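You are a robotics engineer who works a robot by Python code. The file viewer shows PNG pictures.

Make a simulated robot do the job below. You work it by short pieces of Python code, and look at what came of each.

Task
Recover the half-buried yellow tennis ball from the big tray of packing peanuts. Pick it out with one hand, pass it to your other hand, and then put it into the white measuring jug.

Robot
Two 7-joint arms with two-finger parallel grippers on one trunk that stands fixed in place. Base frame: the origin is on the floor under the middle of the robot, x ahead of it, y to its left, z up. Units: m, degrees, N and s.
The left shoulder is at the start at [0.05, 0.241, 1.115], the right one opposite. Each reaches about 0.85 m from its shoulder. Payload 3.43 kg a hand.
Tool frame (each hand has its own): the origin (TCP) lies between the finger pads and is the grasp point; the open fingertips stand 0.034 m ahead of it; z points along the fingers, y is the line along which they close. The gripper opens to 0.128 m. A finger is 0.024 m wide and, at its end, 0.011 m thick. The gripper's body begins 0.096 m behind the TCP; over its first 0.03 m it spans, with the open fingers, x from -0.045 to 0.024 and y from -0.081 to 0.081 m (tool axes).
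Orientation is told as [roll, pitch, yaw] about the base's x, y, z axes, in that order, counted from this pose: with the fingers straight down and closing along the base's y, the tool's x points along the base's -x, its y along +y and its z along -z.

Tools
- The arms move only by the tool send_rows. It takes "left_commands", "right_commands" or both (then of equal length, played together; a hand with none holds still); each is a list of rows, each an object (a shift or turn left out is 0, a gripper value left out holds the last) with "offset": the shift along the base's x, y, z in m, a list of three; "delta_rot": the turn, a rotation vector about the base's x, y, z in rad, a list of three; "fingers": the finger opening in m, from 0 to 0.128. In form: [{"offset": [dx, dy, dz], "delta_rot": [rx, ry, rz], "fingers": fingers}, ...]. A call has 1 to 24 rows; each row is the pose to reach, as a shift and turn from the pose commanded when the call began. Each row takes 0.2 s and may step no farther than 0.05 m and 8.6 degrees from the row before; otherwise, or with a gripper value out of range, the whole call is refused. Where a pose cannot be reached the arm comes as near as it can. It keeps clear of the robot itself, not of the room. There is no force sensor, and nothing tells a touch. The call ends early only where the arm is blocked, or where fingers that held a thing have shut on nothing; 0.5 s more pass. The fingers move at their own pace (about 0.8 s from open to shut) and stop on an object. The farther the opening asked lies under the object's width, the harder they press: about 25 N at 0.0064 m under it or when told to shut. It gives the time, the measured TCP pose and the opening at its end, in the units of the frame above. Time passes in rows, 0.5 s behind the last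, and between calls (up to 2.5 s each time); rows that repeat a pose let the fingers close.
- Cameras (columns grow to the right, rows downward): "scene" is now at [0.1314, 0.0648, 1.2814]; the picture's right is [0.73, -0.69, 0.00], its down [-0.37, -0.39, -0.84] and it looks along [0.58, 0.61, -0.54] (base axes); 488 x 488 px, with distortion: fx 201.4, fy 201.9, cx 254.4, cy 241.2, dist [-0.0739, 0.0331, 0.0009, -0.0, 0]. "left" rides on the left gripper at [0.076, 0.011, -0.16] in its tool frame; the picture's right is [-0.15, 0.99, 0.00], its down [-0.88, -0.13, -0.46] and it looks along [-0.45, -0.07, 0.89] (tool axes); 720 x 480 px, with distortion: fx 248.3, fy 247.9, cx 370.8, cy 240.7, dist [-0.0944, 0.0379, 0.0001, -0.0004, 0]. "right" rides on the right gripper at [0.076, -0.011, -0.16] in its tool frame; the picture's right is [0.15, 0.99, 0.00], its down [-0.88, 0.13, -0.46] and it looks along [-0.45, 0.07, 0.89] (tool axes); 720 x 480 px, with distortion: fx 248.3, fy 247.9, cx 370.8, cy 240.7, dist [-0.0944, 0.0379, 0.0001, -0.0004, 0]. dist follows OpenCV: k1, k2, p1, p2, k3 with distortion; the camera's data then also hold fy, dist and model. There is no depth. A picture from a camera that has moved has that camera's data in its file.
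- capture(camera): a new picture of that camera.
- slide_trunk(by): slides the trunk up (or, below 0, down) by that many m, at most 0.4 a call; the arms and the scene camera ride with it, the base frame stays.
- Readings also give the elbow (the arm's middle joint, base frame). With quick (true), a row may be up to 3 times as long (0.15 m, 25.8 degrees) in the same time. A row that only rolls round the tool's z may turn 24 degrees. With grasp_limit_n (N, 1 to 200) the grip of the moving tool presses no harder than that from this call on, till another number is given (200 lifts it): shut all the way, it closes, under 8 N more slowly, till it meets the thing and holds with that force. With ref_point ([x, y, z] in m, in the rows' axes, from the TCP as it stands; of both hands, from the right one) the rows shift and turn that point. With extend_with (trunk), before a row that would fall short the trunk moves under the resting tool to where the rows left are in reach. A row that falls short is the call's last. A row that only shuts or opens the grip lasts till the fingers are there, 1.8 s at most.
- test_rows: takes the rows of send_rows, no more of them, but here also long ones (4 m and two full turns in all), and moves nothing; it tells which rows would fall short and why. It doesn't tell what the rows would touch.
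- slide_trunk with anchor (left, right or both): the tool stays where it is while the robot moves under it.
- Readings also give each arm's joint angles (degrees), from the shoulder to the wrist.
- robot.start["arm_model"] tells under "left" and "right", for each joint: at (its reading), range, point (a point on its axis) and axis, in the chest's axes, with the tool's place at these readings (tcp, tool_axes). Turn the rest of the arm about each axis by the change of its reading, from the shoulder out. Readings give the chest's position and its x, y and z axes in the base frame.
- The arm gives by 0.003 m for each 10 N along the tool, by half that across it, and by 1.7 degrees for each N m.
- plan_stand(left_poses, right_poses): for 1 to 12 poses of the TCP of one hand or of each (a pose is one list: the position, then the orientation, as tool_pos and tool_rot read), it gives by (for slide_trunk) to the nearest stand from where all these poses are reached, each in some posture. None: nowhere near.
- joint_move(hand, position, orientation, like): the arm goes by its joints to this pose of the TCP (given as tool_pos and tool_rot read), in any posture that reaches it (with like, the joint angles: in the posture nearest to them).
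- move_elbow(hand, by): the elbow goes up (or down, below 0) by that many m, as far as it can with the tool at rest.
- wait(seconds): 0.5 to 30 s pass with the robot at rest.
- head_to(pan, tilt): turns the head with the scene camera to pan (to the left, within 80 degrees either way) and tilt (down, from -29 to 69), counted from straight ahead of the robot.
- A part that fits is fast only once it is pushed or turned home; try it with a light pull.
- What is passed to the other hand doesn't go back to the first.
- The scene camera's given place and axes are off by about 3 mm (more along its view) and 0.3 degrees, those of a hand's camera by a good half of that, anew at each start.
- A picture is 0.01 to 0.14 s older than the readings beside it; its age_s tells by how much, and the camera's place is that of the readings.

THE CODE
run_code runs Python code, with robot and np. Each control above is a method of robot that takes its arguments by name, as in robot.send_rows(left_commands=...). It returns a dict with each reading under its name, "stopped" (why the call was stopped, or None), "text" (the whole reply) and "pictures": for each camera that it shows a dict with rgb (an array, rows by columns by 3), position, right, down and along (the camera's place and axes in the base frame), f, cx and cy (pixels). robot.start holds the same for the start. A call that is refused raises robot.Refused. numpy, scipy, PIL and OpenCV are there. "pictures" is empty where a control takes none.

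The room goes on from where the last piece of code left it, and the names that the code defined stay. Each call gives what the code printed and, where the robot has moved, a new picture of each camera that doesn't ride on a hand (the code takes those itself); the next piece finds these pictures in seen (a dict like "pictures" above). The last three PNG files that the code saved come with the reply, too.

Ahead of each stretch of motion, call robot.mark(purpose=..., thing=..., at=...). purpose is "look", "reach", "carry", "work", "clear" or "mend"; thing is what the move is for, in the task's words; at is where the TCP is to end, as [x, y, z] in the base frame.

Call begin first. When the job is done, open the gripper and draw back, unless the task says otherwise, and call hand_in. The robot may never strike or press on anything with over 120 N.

Request:
begin()

```text
The code runs in /workdir/runs/start0.
t: 0.0
left_tool_pos: [0.2117, 0.3064, 1.1312]
left_tool_rot: [0.0, 0.0, 0.1]
left_width: 0.1279
left_joint angles: [22.3, 121.0, 24.7, 127.3, -35.4, 104.5, -134.5]
left_elbow: [0.0032, 0.5017, 1.275]
right_tool_pos: [0.3654, 0.0732, 1.1102]
right_tool_rot: [0.0, 0.0, 0.1]
right_width: 0.1282
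right_joint angles: [121.5, -1.0, -83.9, 77.3, -59.9, 101.2, -97.0]
right_elbow: [0.3124, -0.2186, 1.2799]
trunk travel left (down, up): [-0.286, 0.115]
chest position: [0.0002, -0.0004, 1.1151]
chest axes: [[1.0, 0.0004, 0.0], [-0.0004, 1.0, 0.0], [0.0, 0.0, 1.0]]
head pan, tilt: [46.5, 32.7]
at 0 s; pictures: scene
```

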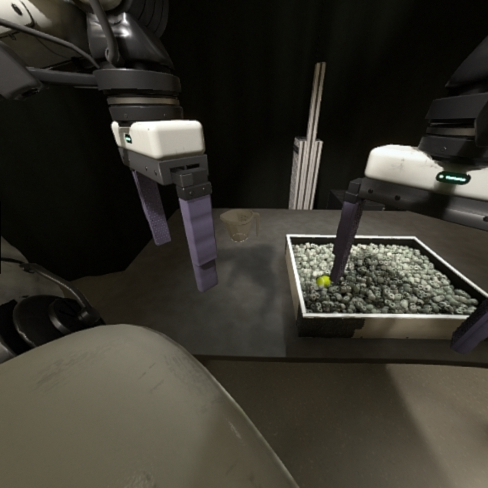

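```python
from PIL import Image
import cv2
print(robot.start.keys())
print(robot.start['text'] if 'text' in robot.start else '')
print(robot.start['arm_model'])
P={}
for c in ['scene','left','right']:
    r=robot.capture(camera=c)
    p=r['pictures'][c]; P[c]=p
    print(c,{k:v for k,v in p.items() if k!='rgb'})
    im=Image.fromarray(p['rgb']); im=im.resize((im.width*2,im.height*2),Image.LANCZOS); im.save(c+'.png')
```

```text
dict_keys(['stopped', 'text', 't', 'left_tool_pos', 'left_tool_rot', 'left_width', 'left_joint angles', 'left_elbow', 'right_tool_pos', 'right_tool_rot', 'right_width', 'right_joint angles', 'right_elbow', 'trunk travel left (down, up)', 'chest position', 'chest axes', 'head pan, tilt', 'pictures', 'arm_model'])
t: 0.0
left_tool_pos: [0.2117, 0.3064, 1.1312]
left_tool_rot: [0.0, 0.0, 0.1]
left_width: 0.1279
left_joint angles: [22.3, 121.0, 24.7, 127.3, -35.4, 104.5, -134.5]
left_elbow: [0.0032, 0.5017, 1.275]
right_tool_pos: [0.3654, 0.0732, 1.1102]
right_tool_rot: [0.0, 0.0, 0.1]
right_width: 0.1282
right_joint angles: [121.5, -1.0, -83.9, 77.3, -59.9, 101.2, -97.0]
right_elbow: [0.3124, -0.2186, 1.2799]
trunk travel left (down, up): [-0.286, 0.115]
chest position: [0.0002, -0.0004, 1.1151]
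chest axes: [[1.0, 0.0004, 0.0], [-0.0004, 1.0, 0.0], [0.0, 0.0, 1.0]]
head pan, tilt: [46.5, 32.7]
{'left': {'at': [22.34, 121.04, 24.74, 127.27, -35.39, 104.46, -134.48], 'range': [[-66.0, 170.0], [-23.0, 147.0], [-147.0, 147.0], [2.0, 144.0], [-164.0, 164.0], [-115.0, 115.0], [-172.0, 172.0]], 'point': [[0.05, 0.1768, 0.0], [0.05, 0.2412, 0.0], [0.0318, 0.3208, 0.0444], [0.0033, 0.5024, 0.1614], [0.0739, 0.4472, 0.2012], [0.2123, 0.3063, 0.2521], [0.2123, 0.3063, 0.1971]], 'axis': [[0.0, -1.0, 0.0], [0.9249, 0.0, 0.3801], [0.196, -0.8568, -0.4769], [0.6829, 0.4683, -0.5607], [-0.6787, 0.6906, -0.2499], [0.7132, 0.701, 0.0001], [-0.0001, 0.0, 1.0]], 'slides': [False, False, False, False, False, False, False], 'tcp': [0.2124, 0.3063, 0.0161], 'tool_axes': [[-1.0, -0.0005, -0.0001], [-0.0005, 1.0, 0.0], [0.0001, 0.0, -1.0]]}, 'right': {'at': [121.5, -1.01, -83.89, 77.27, -59.91, 101.22, -96.99], 'range': [[-66.0, 170.0], [-23.0, 147.0], [-147.0, 147.0], [2.0, 144.0], [-164.0, 164.0], [-115.0, 115.0], [-172.0, 172.0]], 'point': [[0.05, -0.1767, 0.0], [0.05, -0.2411, 0.0], [0.1293, -0.2395, 0.0486], [0.3129, -0.2158, 0.1636], [0.3412, -0.1263, 0.1921], [0.3655, 0.0723, 0.2318], [0.3655, 0.0723, 0.1768]], 'axis': [[0.0, -1.0, 0.0], [0.5225, 0.0, -0.8527], [0.8525, 0.0177, 0.5224], [-0.5179, -0.1064, 0.8488], [0.119, 0.9736, 0.1946], [-0.9926, 0.1213, 0.0002], [-0.0002, 0.0001, -1.0]], 'slides': [False, False, False, False, False, False, False], 'tcp': [0.3655, 0.0723, -0.0042], 'tool_axes': [[-1.0, -0.0005, 0.0002], [-0.0005, 1.0, 0.0001], [-0.0002, 0.0001, -1.0]]}}
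scene {'position': array([0.1314, 0.0648, 1.2814]), 'right': array([ 0.7257, -0.688 ,  0.    ]), 'down': array([-0.3713, -0.3917, -0.8419]), 'along': array([ 0.5792,  0.611 , -0.5397]), 'f': 201.4, 'cx': 254.4, 'cy': 241.2, 'fy': 201.9, 'dist': array([-0.0739,  0.0331,  0.0009, -0.    ,  0.    ]), 'model': 'radial', 'age_s': 0.047}
left {'position': array([0.1362, 0.3173, 1.2911]), 'right': array([ 1.449e-01,  9.895e-01, -3.000e-04]), 'down': array([ 0.8809, -0.1288,  0.4555]), 'along': array([ 0.4507, -0.0663, -0.8903]), 'f': 248.3, 'cx': 370.8, 'cy': 240.7, 'fy': 247.9, 'dist': array([-0.0944,  0.0379,  0.0001, -0.0004,  0.    ]), 'model': 'radial', 'age_s': 0.04}
right {'position': array([0.2888, 0.061 , 1.2695]), 'right': array([-0.1457,  0.9893, -0.0012]), 'down': array([0.8813, 0.1304, 0.4542]), 'along': array([ 0.4495,  0.0651, -0.8909]), 'f': 248.3, 'cx': 370.8, 'cy': 240.7, 'fy': 247.9, 'dist': array([-0.0944,  0.0379,  0.0001, -0.0004,  0.    ]), 'model': 'radial', 'age_s': 0.043}
at 0 s; pictures: scene.png, left.png, right.png
```

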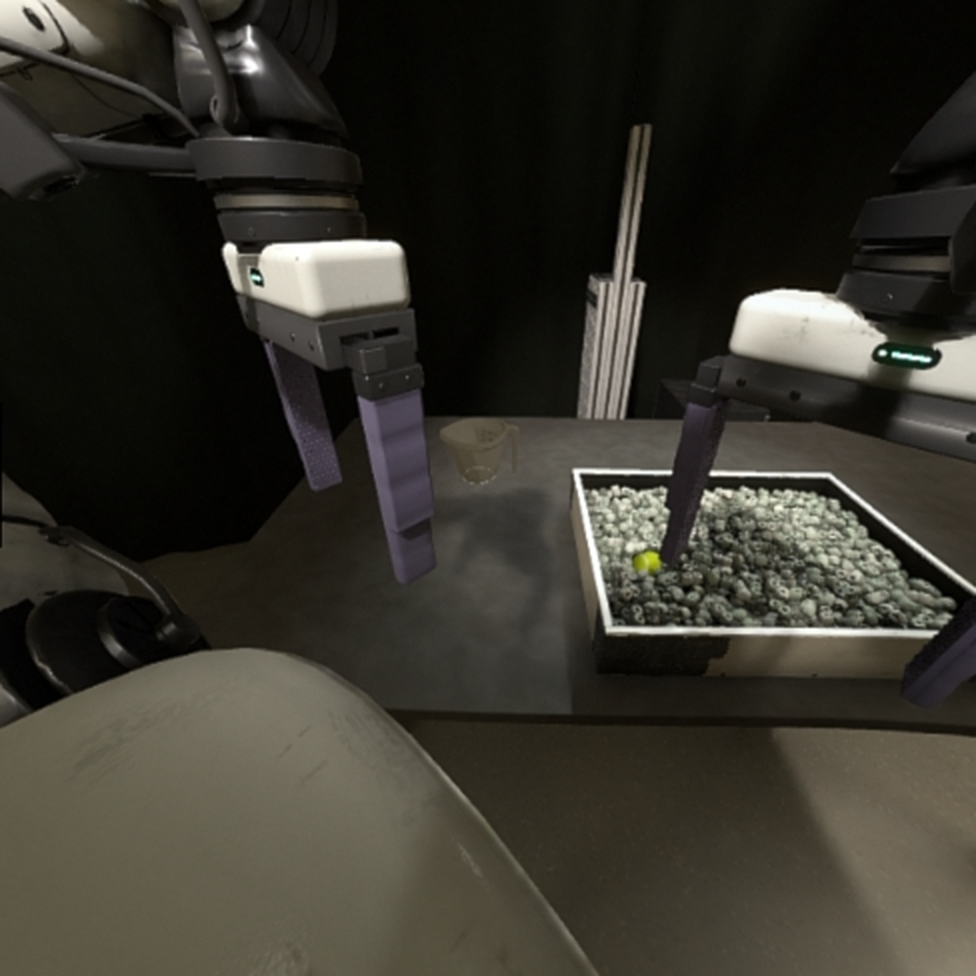

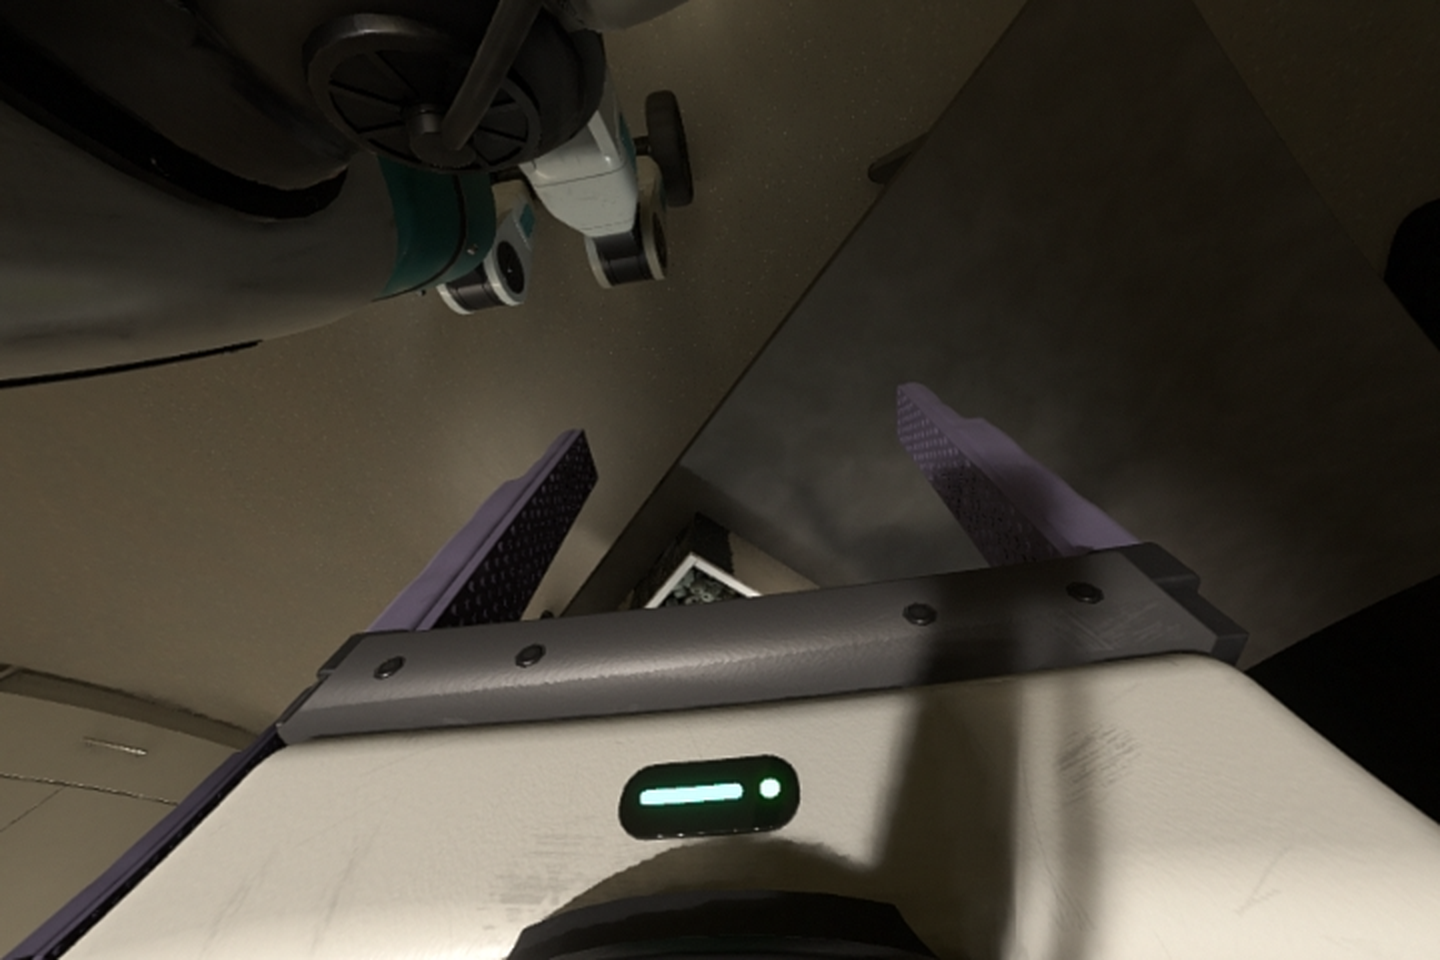

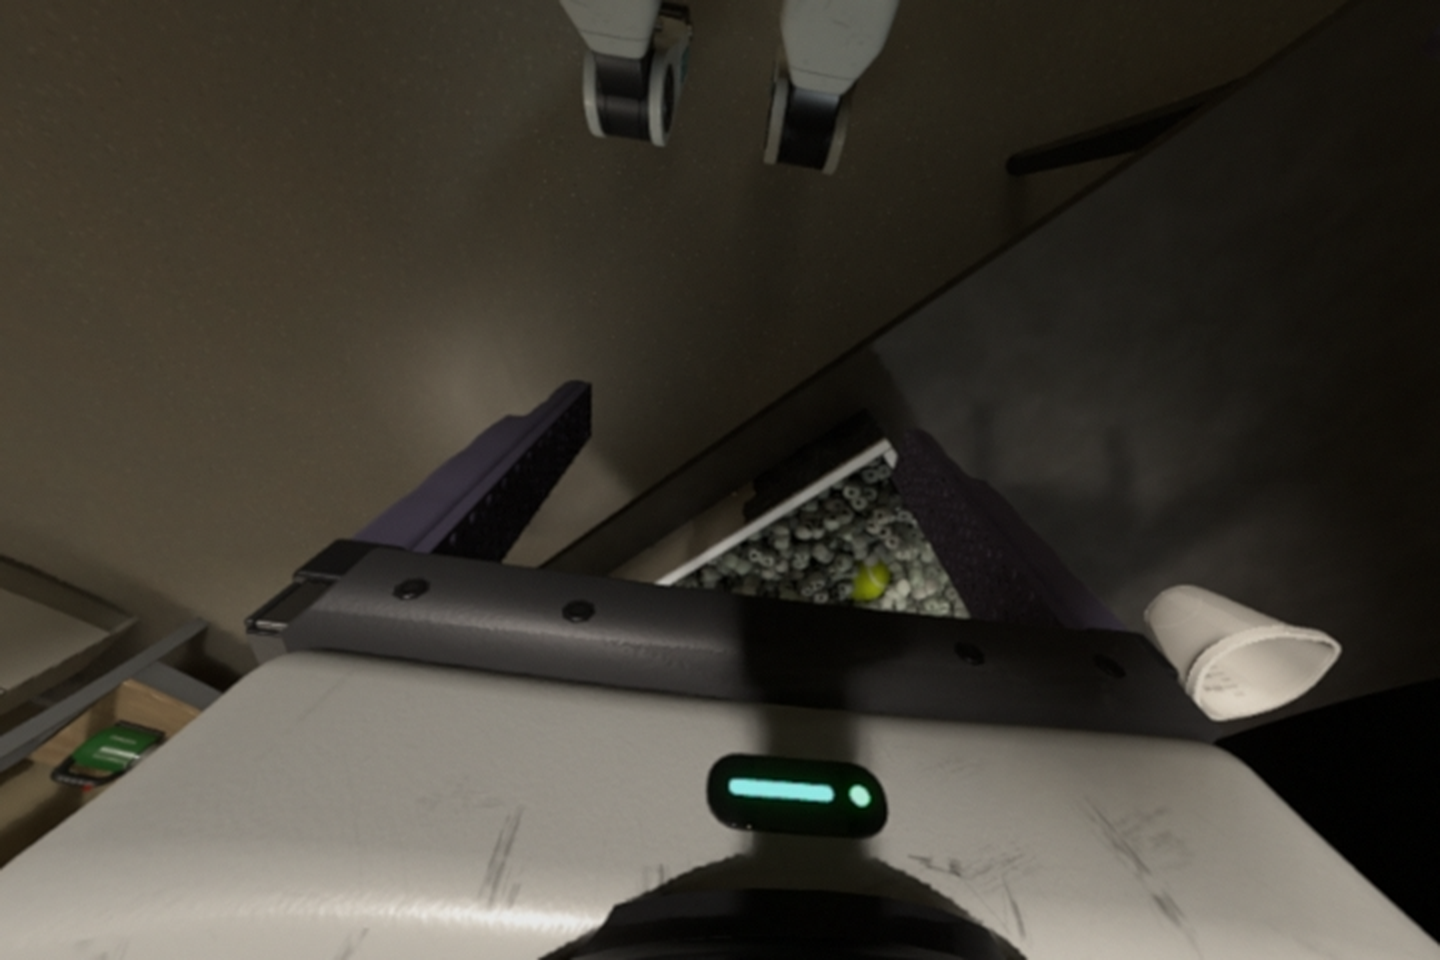

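```python
def ray(p,u,v):
    K=np.array([[p['f'],0,p['cx']],[0,p['fy'],p['cy']],[0,0,1]])
    x=cv2.undistortPointsIter(np.array([[[u,v]]],float),K,np.array(p['dist'],float),None,None,(3,100,1e-10))[0,0]
    d=x[0]*p['right']+x[1]*p['down']+p['along']
    return np.array(p['position']),d/np.linalg.norm(d)
def proj(p,X):
    X=np.atleast_2d(X)-p['position']
    c=np.stack([X@p['right'],X@p['down'],X@p['along']],1)
    K=np.array([[p['f'],0,p['cx']],[0,p['fy'],p['cy']],[0,0,1]])
    uv,_=cv2.projectPoints(c,np.zeros(3),np.zeros(3),K,np.array(p['dist'],float))
    return uv[:,0]
def tri(rays):
    A=np.zeros((3,3));b=np.zeros(3)
    for o,d in rays:
        M=np.eye(3)-np.outer(d,d);A+=M;b+=M@o
    X=np.linalg.solve(A,b)
    return X,[round(float(np.linalg.norm(np.cross(X-o,d))),4) for o,d in rays]
def onz(p,u,v,z):
    o,d=ray(p,u,v);return o+d*(z-o[2])/d[2]
from PIL import ImageDraw
def crop(p,box,s,name,gain=1.0,pts=None,grid=10):
    a=p['rgb'].astype(float)/255
    a=(np.clip(a,0,1)**(1/gain)*255).astype(np.uint8)
    im=Image.fromarray(a).crop(box);im=im.resize((im.width*s,im.height*s),Image.BICUBIC)
    dr=ImageDraw.Draw(im)
    for u in range((box[0]//grid+1)*grid,box[2],grid):
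        x=(u-box[0]+.5)*s;dr.line([x,0,x,8],fill='cyan');dr.text((x+2,8),str(u),fill='cyan')
    for v in range((box[1]//grid+1)*grid,box[3],grid):
        y=(v-box[1]+.5)*s;dr.line([0,y,8,y],fill='cyan');dr.text((10,y-4),str(v),fill='cyan')
    if pts is not None:
        for u,v in pts:
            x=(u-box[0]+.5)*s;y=(v-box[1]+.5)*s;dr.ellipse([x-1.5,y-1.5,x+1.5,y+1.5],fill='red')
    im.save(name)
crop(P['scene'],(205,195,285,255),14,'a.png',1.6)
crop(P['scene'],(275,225,375,345),9,'b.png',1.3)
crop(P['right'],(560,280,680,370),10,'c.png',1.0)
```

```text
at 0 s; pictures: a.png, b.png, c.png
```

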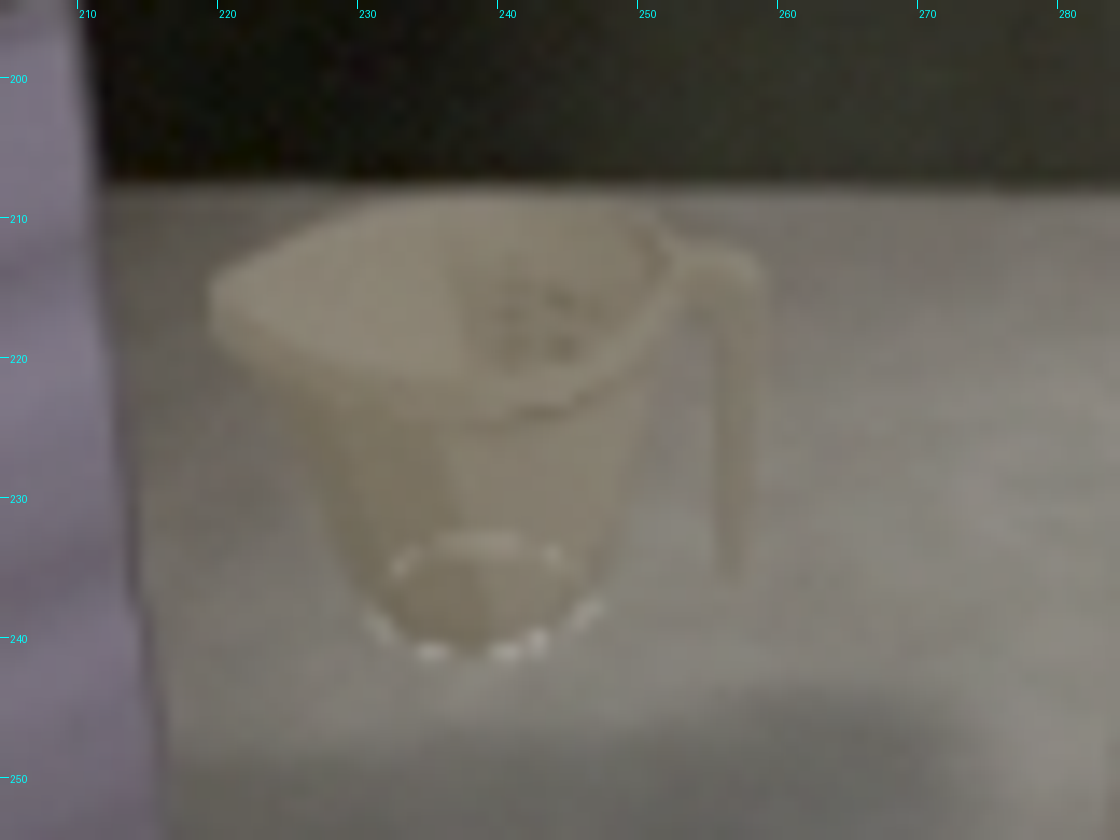

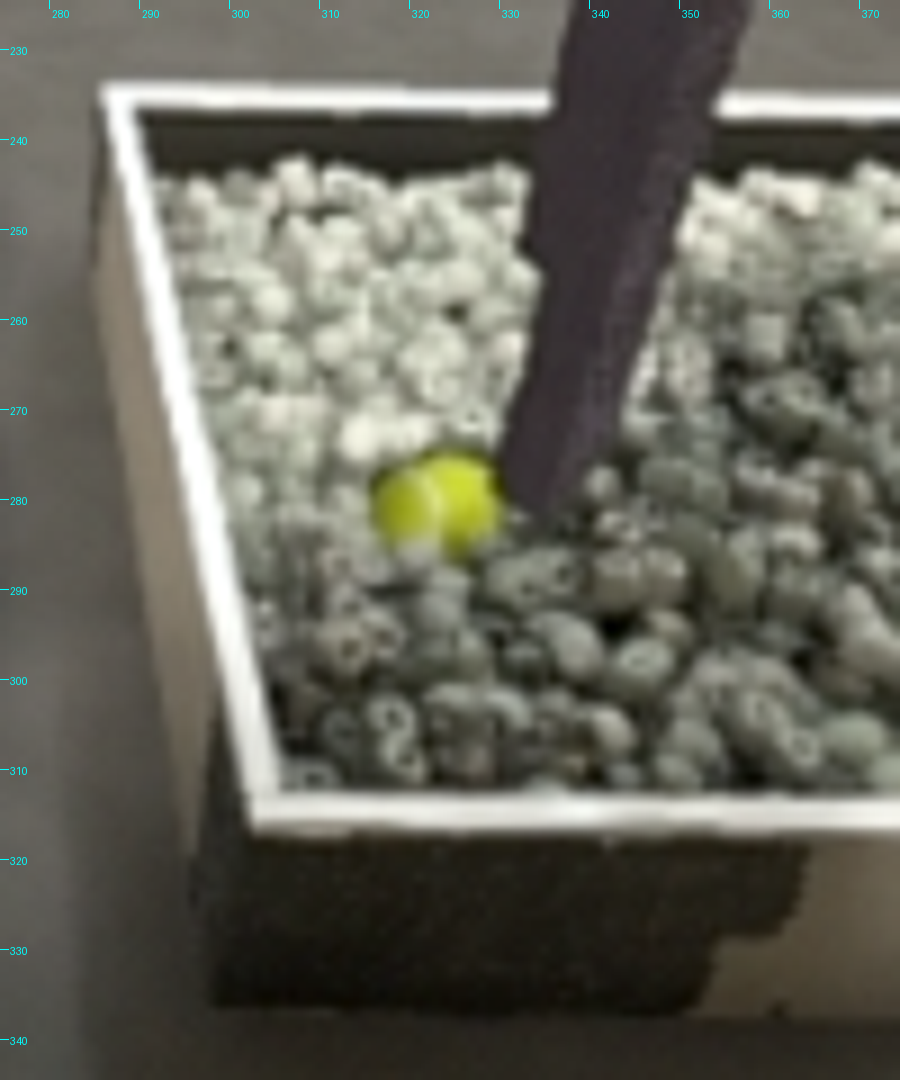

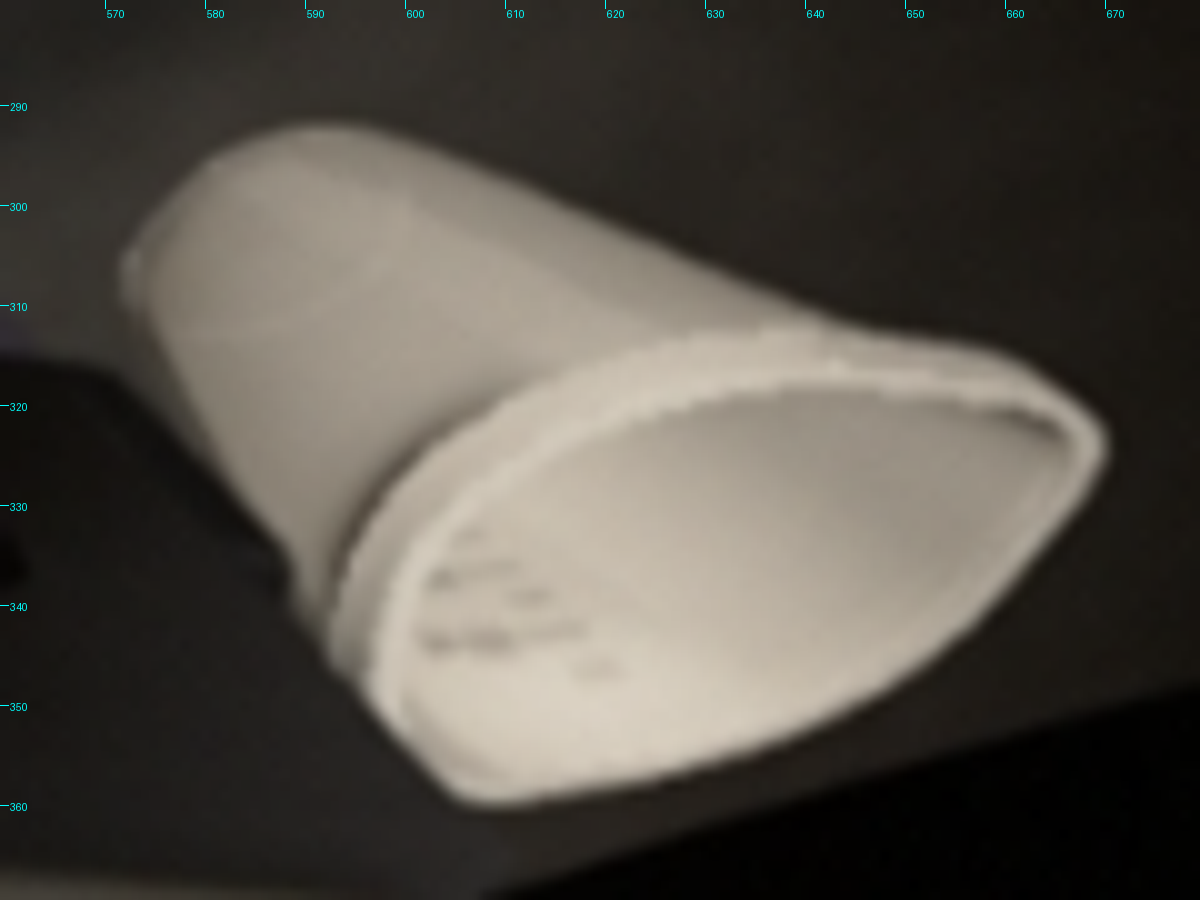

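```python
crop(P['right'],(390,190,490,320),9,'a.png',1.6)
crop(P['left'],(310,240,420,310),10,'b.png',1.6)
print('spout',tri([ray(P['scene'],219.7,215),ray(P['right'],669.5,324.5)]))
print('ball',tri([ray(P['scene'],323,281.5),ray(P['right'],435,291)]))
print('corner',tri([ray(P['scene'],302.5,316.5),ray(P['right'],443,219.5),ray(P['left'],346,276.5)]))
print('corner bottom',tri([ray(P['scene'],298,336.5),ray(P['right'],432,205),ray(P['left'],349,256)]))
```

```text
spout (array([0.59638546, 0.7876772 , 0.88204286]), [0.0012, 0.0012])
ball (array([0.62135713, 0.25716426, 0.82085634]), [0.0007, 0.0007])
corner (array([0.44089764, 0.21685617, 0.84630217]), [0.0026, 0.0018, 0.0011])
corner bottom (array([0.44234369, 0.2168457 , 0.75620068]), [0.0015, 0.0009, 0.0007])
at 0 s; pictures: a.png, b.png
```

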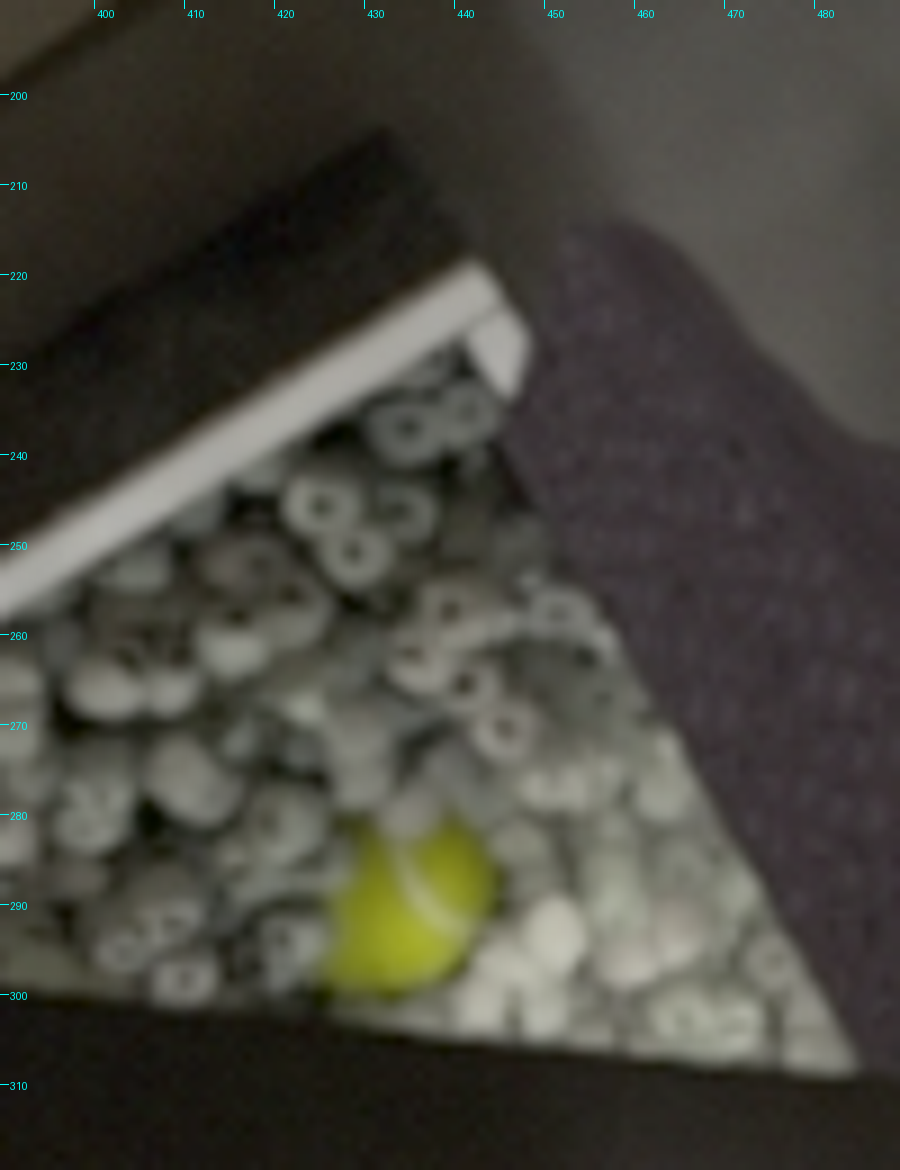

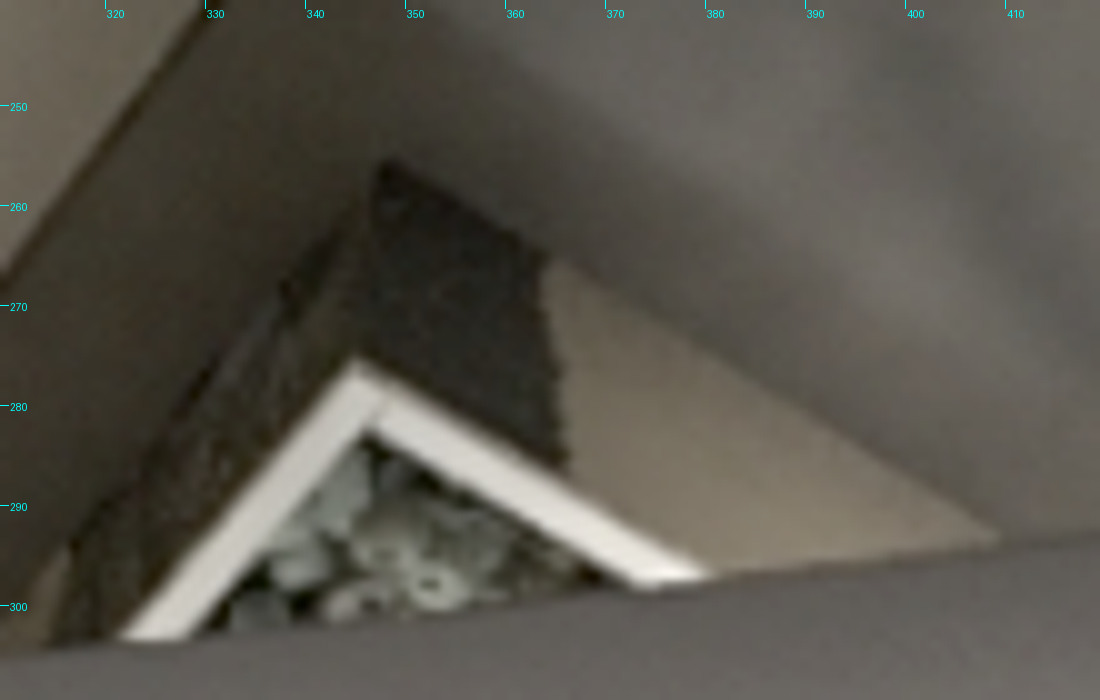

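```python
np.set_printoptions(precision=4,suppress=True)
S,R,L=P['scene'],P['right'],P['left']
print('corner',tri([ray(S,302.3,317),ray(R,442,218.3),ray(L,345.2,275)]))
print('corner bottom',tri([ray(S,298,336.5),ray(R,432.3,203.5),ray(L,347.7,255)]))
for uv in [(302.3,317),(285.7,234),(415,236.5),(470,319)]:
    print(uv,onz(S,*uv,0.846))
for z in [0.87,0.88,0.89]:
    print('z',z)
    print(np.array([onz(S,*uv,z) for uv in [(219.7,215),(230,209.3),(240,208.3),(249,209),(253,213),(251,217.5),(246,221),(238,222),(228,221),(258,213)]]))
    print(np.array([onz(R,*uv,z) for uv in [(669.5,324.5),(657,341.5),(640,352),(620,358),(608,360),(597.5,348),(601,336),(612,325),(628,318.5),(643,316.5),(658,318.5)]]))
print('base',[onz(S,*uv,0.755) for uv in [(230.5,238),(247.5,237),(239,241.5),(239,233)]])
print('table edge',[onz(S,*uv,0.755) for uv in [(200,354),(480,361),(220,207.5),(280,208.3)]])
```

```text
corner (array([0.4391, 0.2156, 0.845 ]), [0.003, 0.0013, 0.0018])
corner bottom (array([0.4373, 0.215 , 0.7619]), [0.0026, 0.0008, 0.002])
(302.3, 317) [0.4418 0.2149 0.846 ]
(285.7, 234) [0.7342 0.5073 0.846 ]
(415, 236.5) [1.1284 0.1085 0.846 ]
(470, 319) [ 0.7471 -0.0898  0.846 ]
z 0.87
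[[0.6117 0.812  0.87  ]
 [0.6883 0.8312 0.87  ]
 [0.7328 0.8058 0.87  ]
 [0.7601 0.7676 0.87  ]
 [0.7419 0.7187 0.87  ]
 [0.7013 0.689  0.87  ]
 [0.6609 0.6782 0.87  ]
 [0.6286 0.6954 0.87  ]
 [0.6023 0.7341 0.87  ]
 [0.7595 0.702  0.87  ]]
[[0.605  0.8077 0.87  ]
 [0.6613 0.8204 0.87  ]
 [0.703  0.8077 0.87  ]
 [0.7323 0.7747 0.87  ]
 [0.7443 0.7495 0.87  ]
 [0.706  0.6958 0.87  ]
 [0.6653 0.6793 0.87  ]
 [0.6277 0.6836 0.87  ]
 [0.6032 0.7074 0.87  ]
 [0.5922 0.7363 0.87  ]
 [0.5924 0.7718 0.87  ]]
z 0.88
[[0.6001 0.7938 0.88  ]
 [0.6747 0.8125 0.88  ]
 [0.7182 0.7878 0.88  ]
 [0.7448 0.7506 0.88  ]
 [0.7271 0.7028 0.88  ]
 [0.6875 0.6738 0.88  ]
 [0.648  0.6633 0.88  ]
 [0.6165 0.6801 0.88  ]
 [0.5909 0.7178 0.88  ]
 [0.7443 0.6865 0.88  ]]
[[0.5971 0.789  0.88  ]
 [0.652  0.8014 0.88  ]
 [0.6926 0.7891 0.88  ]
 [0.7212 0.7568 0.88  ]
 [0.7329 0.7323 0.88  ]
 [0.6955 0.6799 0.88  ]
 [0.6558 0.6638 0.88  ]
 [0.6192 0.668  0.88  ]
 [0.5953 0.6912 0.88  ]
 [0.5846 0.7194 0.88  ]
 [0.5848 0.754  0.88  ]]
z 0.89
[[0.5884 0.7757 0.89  ]
 [0.6612 0.7939 0.89  ]
 [0.7036 0.7698 0.89  ]
 [0.7295 0.7335 0.89  ]
 [0.7122 0.6869 0.89  ]
 [0.6736 0.6586 0.89  ]
 [0.6352 0.6484 0.89  ]
 [0.6045 0.6648 0.89  ]
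 [0.5794 0.7016 0.89  ]
 [0.729  0.6711 0.89  ]]
[[0.5892 0.7703 0.89  ]
 [0.6426 0.7824 0.89  ]
 [0.6822 0.7704 0.89  ]
 [0.7101 0.739  0.89  ]
 [0.7215 0.715  0.89  ]
 [0.6851 0.664  0.89  ]
 [0.6464 0.6484 0.89  ]
 [0.6107 0.6524 0.89  ]
 [0.5874 0.6751 0.89  ]
 [0.577  0.7025 0.89  ]
 [0.5772 0.7362 0.89  ]]
base [array([0.6303, 0.7638, 0.755 ]), array([0.698 , 0.7127, 0.755 ]), array([0.6405, 0.71  , 0.755 ]), array([0.6925, 0.7725, 0.755 ])]
table edge [array([0.2171, 0.3625, 0.755 ]), array([ 0.7264, -0.1458,  0.755 ]), array([0.8143, 1.1146, 0.755 ]), array([1.0905, 0.8338, 0.755 ])]
at 0 s; pictures: none, as the robot has not moved
```

```python
from scipy.spatial.transform import Rotation as Rot, Slerp
from scipy.optimize import least_squares
R0=np.diag([-1.,1,-1])
def rpy2R(r): return Rot.from_euler('xyz',r,degrees=True).as_matrix()@R0
def R2rpy(M): return Rot.from_matrix(M@R0.T).as_euler('xyz',degrees=True)
def ori(az,tilt,roll=0):
    a,t=np.radians([az,tilt])
    z=np.array([np.cos(a)*np.sin(t),np.sin(a)*np.sin(t),-np.cos(t)])
    x=np.array([np.cos(a)*np.cos(t),np.sin(a)*np.cos(t),np.sin(t)])
    M=np.stack([x,np.cross(z,x),z],1)
    return M@Rot.from_euler('z',roll,degrees=True).as_matrix()
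cmd={h:[np.array(robot.start[h+'_tool_pos']),rpy2R(robot.start[h+'_tool_rot'])] for h in ['left','right']}
def prof(n,a=0.25):
    t=np.linspace(0,1,2001);v=np.minimum(1,np.minimum(t,1-t)/a);s=np.cumsum(v);s/=s[-1]
    return np.interp(np.arange(1,n+1)/n,t,s)
def bez(ps,s):
    ps=[np.array(p,float) for p in ps]
    while len(ps)>1: ps=[(1-s)*a+s*b for a,b in zip(ps[:-1],ps[1:])]
    return ps[0]
def path(h,p1,R1,n,via=(),f=None,a=0.25,start=None):
    p0,Ra=start or cmd[h]
    rv=Rot.from_matrix(R1@Ra.T).as_rotvec()
    out=[]
    for s in prof(n,a):
        out.append((bez([p0,*via,p1],s),Rot.from_rotvec(rv*s).as_matrix()@Ra,None if f is None else (f if np.isscalar(f) else f[0]+(f[1]-f[0])*s)))
    return out
def rows(h,poses):
    p0,Ra=cmd[h];out=[];pp,Rp=p0,Ra;ms=ma=0
    for p,M,f in poses:
        r={'offset':(p-p0).tolist(),'delta_rot':Rot.from_matrix(M@Ra.T).as_rotvec().tolist()}
        if f is not None:r['fingers']=float(f)
        ms=max(ms,np.linalg.norm(p-pp));ma=max(ma,np.degrees(Rot.from_matrix(M@Rp.T).magnitude()));pp,Rp=p,M
        out.append(r)
    print(h,'max step',round(ms,4),round(ma,2))
    return out
def go(left=None,right=None,test=False,**kw):
    a={}
    if left:a['left_commands']=rows('left',left)
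    if right:a['right_commands']=rows('right',right)
    if test:
        r=robot.test_rows(**a);print(r['text']);return r
    r=robot.send_rows(**a,**kw);print(r['text'])
    for h,ps in (('left',left),('right',right)):
        if ps:
            if r['stopped'] is None: cmd[h]=[ps[-1][0].copy(),ps[-1][1].copy()]
            else: cmd[h]=[np.array(r[h+'_tool_pos']),rpy2R(r[h+'_tool_rot'])]
    return r
AM=robot.start['arm_model']
def fk(h,q,chest=np.array([0,0,1.115])):
    m=AM[h];T=np.eye(4);pts=[]
    for i in range(7):
        ax=np.array(m['axis'][i]);ax=ax/np.linalg.norm(ax);pt=np.array(m['point'][i])
        pts.append(T[:3,:3]@pt+T[:3,3]+chest)
        M=Rot.from_rotvec(ax*np.radians(q[i]-m['at'][i])).as_matrix()
        A=np.eye(4);A[:3,:3]=M;A[:3,3]=pt-M@pt;T=T@A
    return T[:3,:3]@np.array(m['tcp'])+T[:3,3]+chest,T[:3,:3]@np.array(m['tool_axes']).T,np.array(pts)
B=np.array([0.624,0.259,0.808])
for t in [42,45,48]:
    Rg=ori(44,t);pg=B-0.013*Rg[:,2];pre=pg-0.11*Rg[:,2]
    print('tilt',t,pre,pg,R2rpy(Rg))
    go(right=path('right',pre,Rg,23,a=0.2)+[(pg,Rg,None)],test=True)
J=np.array([0.662,0.733,0.865])
for t in [48,52,56]:
    Rj=ori(39,t);print(t,robot.plan_stand(left_poses=[list(J-0.015*Rj[:,2])+list(R2rpy(Rj))])['text'])
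```

```text
tilt 42 [0.5648 0.2018 0.8994] [0.6177 0.253  0.8177] [   0.   42. -136.]
right max step 0.11 7.56
right hand would fall short: row 24 (row 24: the arm would meet the robot's body; short by 0.048 m and 0.0 degrees; no clear posture reaches the last pose from here; with extend_with the robot looks for a place from which the rows are in reach)
tilt 45 [0.5614 0.1986 0.895 ] [0.6174 0.2526 0.8172] [   0.   45. -136.]
right max step 0.11 7.59
right hand would fall short: row 24 (row 24: the arm would meet the robot's body; short by 0.033 m and 0.0 degrees; no clear posture reaches the last pose from here; with extend_with the robot looks for a place from which the rows are in reach)
tilt 48 [0.5582 0.1955 0.8903] [0.6171 0.2523 0.8167] [   0.   48. -136.]
right max step 0.11 7.61
right hand would fall short: row 24 (row 24: the arm would meet the robot's body; short by 0.021 m and 0.0 degrees; the last pose is in reach with the trunk moved by -0.15 m; with extend_with the robot looks for a place from which the rows are in reach)
48 by: None
52 by: None
56 by: -0.1
at 0 s; pictures: scene
```

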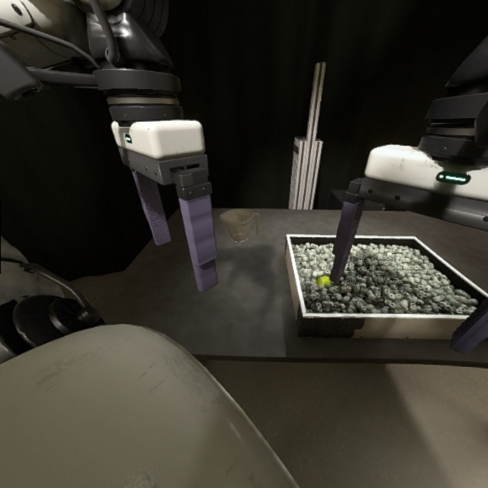

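```python
for az in [35,44,52,60]:
    s=''
    for t in [44,47,50,53,56,60,64]:
        Rg=ori(az,t);pg=B-0.013*Rg[:,2]
        r=robot.plan_stand(right_poses=[list(pg)+list(R2rpy(Rg))]);s+=f" {t}:{r['by']}"
    print(az,s)
for t in [53,54,56,58,60,63,66]:
    Rj=ori(39,t);print(t,robot.plan_stand(left_poses=[list(J-0.015*Rj[:,2])+list(R2rpy(Rj))])['text'])
def ik(h,p,M,q0,chest=np.array([0,0,1.115]),w=1e-5):
    lo,hi=np.array(AM[h]['range']).T
    def f(q):
        a,b,_=fk(h,q,chest);return np.r_[a-p,0.2*Rot.from_matrix(b@M.T).as_rotvec(),w*(q-q0)]
    s=least_squares(f,np.clip(q0,lo+.1,hi-.1),bounds=(lo,hi));return s.x,np.linalg.norm(s.fun[:6])
for t in [45,50,55]:
  for dz in [0,-0.12]:
    Rg=ori(44,t);pg=B-0.013*Rg[:,2]
    print(t,dz,ik('right',pg,Rg,np.array([90,-10,-84,40,-60,50,0.]),np.array([0,0,1.115+dz])))
```

```text
35  44:None 47:None 50:None 53:-0.1 56:-0.1 60:-0.2 64:-0.2
44  44:None 47:None 50:-0.1 53:-0.1 56:-0.1 60:-0.2 64:-0.2
52  44:None 47:None 50:-0.1 53:-0.1 56:-0.1 60:-0.2 64:-0.2
60  44:None 47:None 50:None 53:-0.1 56:-0.1 60:-0.2 64:-0.2
53 by: None
54 by: None
56 by: -0.1
58 by: -0.1
60 by: -0.1
63 by: -0.1
66 by: -0.1
45 0 (array([  73.5878,  -23.    ,  -90.1633,   32.3412, -118.1664,   36.8382,
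         20.6746]), np.float64(0.0026074718405513218))
45 -0.12 (array([  96.6503,  -21.2956, -108.1486,   40.84  ,  -87.882 ,   38.9873,
         25.133 ]), np.float64(5.041917394667331e-06))
50 0 (array([  79.2335,  -21.0313, -109.2871,   38.2183, -112.4389,   26.5571,
         36.2021]), np.float64(1.1535676473908832e-05))
50 -0.12 (array([  95.2454,  -17.1338, -106.6   ,   49.0763, -101.5963,   34.7002,
         36.3595]), np.float64(8.126406788398383e-06))
55 0 (array([  71.2873,  -16.7536,  -94.9732,   43.5298, -136.4579,   28.075 ,
         41.1564]), np.float64(1.2508929206383932e-05))
55 -0.12 (array([  88.3328,  -13.0437,  -97.1575,   55.0488, -121.9601,   36.0953,
         43.431 ]), np.float64(9.584291398453647e-06))
at 0 s; pictures: scene
```

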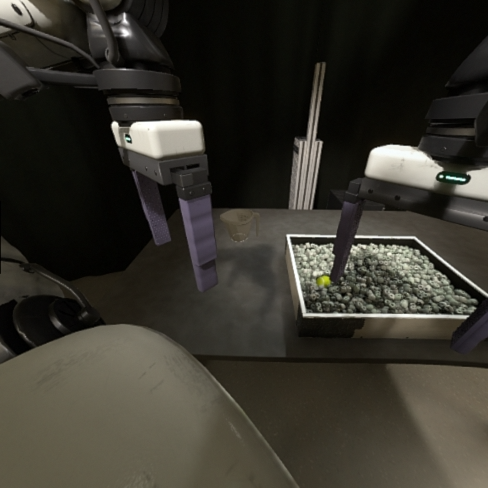

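```python
robot.mark(purpose='reach',thing='yellow tennis ball',at=[0.365,0.073,0.98])
r=robot.slide_trunk(by=-0.13);print(r['text'])
cmd={h:[np.array(r[h+'_tool_pos']),rpy2R(r[h+'_tool_rot'])] for h in ['left','right']}
def snap(cs=('scene','left','right'),save=True):
    Q={}
    for c in cs:
        p=robot.capture(camera=c)['pictures'][c];Q[c]=p
        if save:
            im=Image.fromarray(p['rgb']); im.resize((im.width*2,im.height*2),Image.LANCZOS).save(c+'.png')
    return Q
P2=snap()
for az in [42,46,50]:
  for t in [46,48,50,52]:
    Rg=ori(az,t);pg=B-0.013*Rg[:,2];pre=pg-0.11*Rg[:,2]
    print('az,tilt',az,t)
    go(right=path('right',pre,Rg,23,a=0.2)+[(pg,Rg,None)],test=True)
```

```text
t: 2.1
left_tool_pos: [0.2128, 0.3058, 1.0022]
left_tool_rot: [0.0, 0.0, 0.1]
left_width: 0.1279
left_joint angles: [22.3, 121.0, 24.8, 127.3, -35.4, 104.5, -134.4]
left_elbow: [0.0023, 0.5044, 1.1473]
right_tool_pos: [0.3649, 0.0709, 0.981]
right_tool_rot: [0.0, 0.0, 0.1]
right_width: 0.1282
right_joint angles: [121.4, -1.1, -83.8, 77.3, -60.0, 101.3, -97.0]
right_elbow: [0.3115, -0.2145, 1.1468]
trunk travel left (down, up): [-0.156, 0.245]
chest position: [0.0002, -0.0005, 0.9863]
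chest axes: [[1.0, 0.0, 0.0], [0.0, 1.0, -0.0001], [0.0, 0.0001, 1.0]]
head pan, tilt: [46.5, 32.7]
az,tilt 42 46
right max step 0.11 7.69
right hand would fall short: row 24 (row 24: the arm would meet the robot's body; short by 0.011 m and 0.0 degrees; no clear posture reaches the last pose from here; it does with the tool turned by [13.0, -3.0, 8.0] degrees about the base axes; with extend_with the robot looks for a place from which the rows are in reach)
az,tilt 42 48
right max step 0.11 7.71
right hand would fall short: row 24 (row 24: the arm would meet the robot's body; short by 0.021 m and 0.0 degrees; no clear posture reaches the last pose from here; it does with the tool turned by [12.0, -3.0, 8.0] degrees about the base axes; with extend_with the robot looks for a place from which the rows are in reach)
az,tilt 42 50
right max step 0.11 7.73
every row is in reach
az,tilt 42 52
right max step 0.11 7.75
every row is in reach
az,tilt 46 46
right max step 0.11 7.5
right hand would fall short: row 24 (row 24: the arm would meet the robot's body; short by 0.018 m and 0.0 degrees; no clear posture reaches the last pose from here; it does with the tool turned by [13.0, -2.0, 8.0] degrees about the base axes; with extend_with the robot looks for a place from which the rows are in reach)
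az,tilt 46 48
right max step 0.11 7.51
every row is in reach
az,tilt 46 50
right max step 0.11 7.53
every row is in reach
az,tilt 46 52
right max step 0.11 7.55
every row is in reach
az,tilt 50 46
right max step 0.11 7.3
right hand would fall short: row 24 (row 24: the arm would meet the robot's body; short by 0.011 m and 0.0 degrees; no clear posture reaches the last pose from here; it does with the tool turned by [11.0, -10.0, 0.0] degrees about the base axes; with extend_with the robot looks for a place from which the rows are in reach)
az,tilt 50 48
right max step 0.11 7.32
every row is in reach
az,tilt 50 50
right max step 0.11 7.34
every row is in reach
az,tilt 50 52
right max step 0.11 7.36
every row is in reach
at 2 s; pictures: scene, scene.png, left.png, right.png
```

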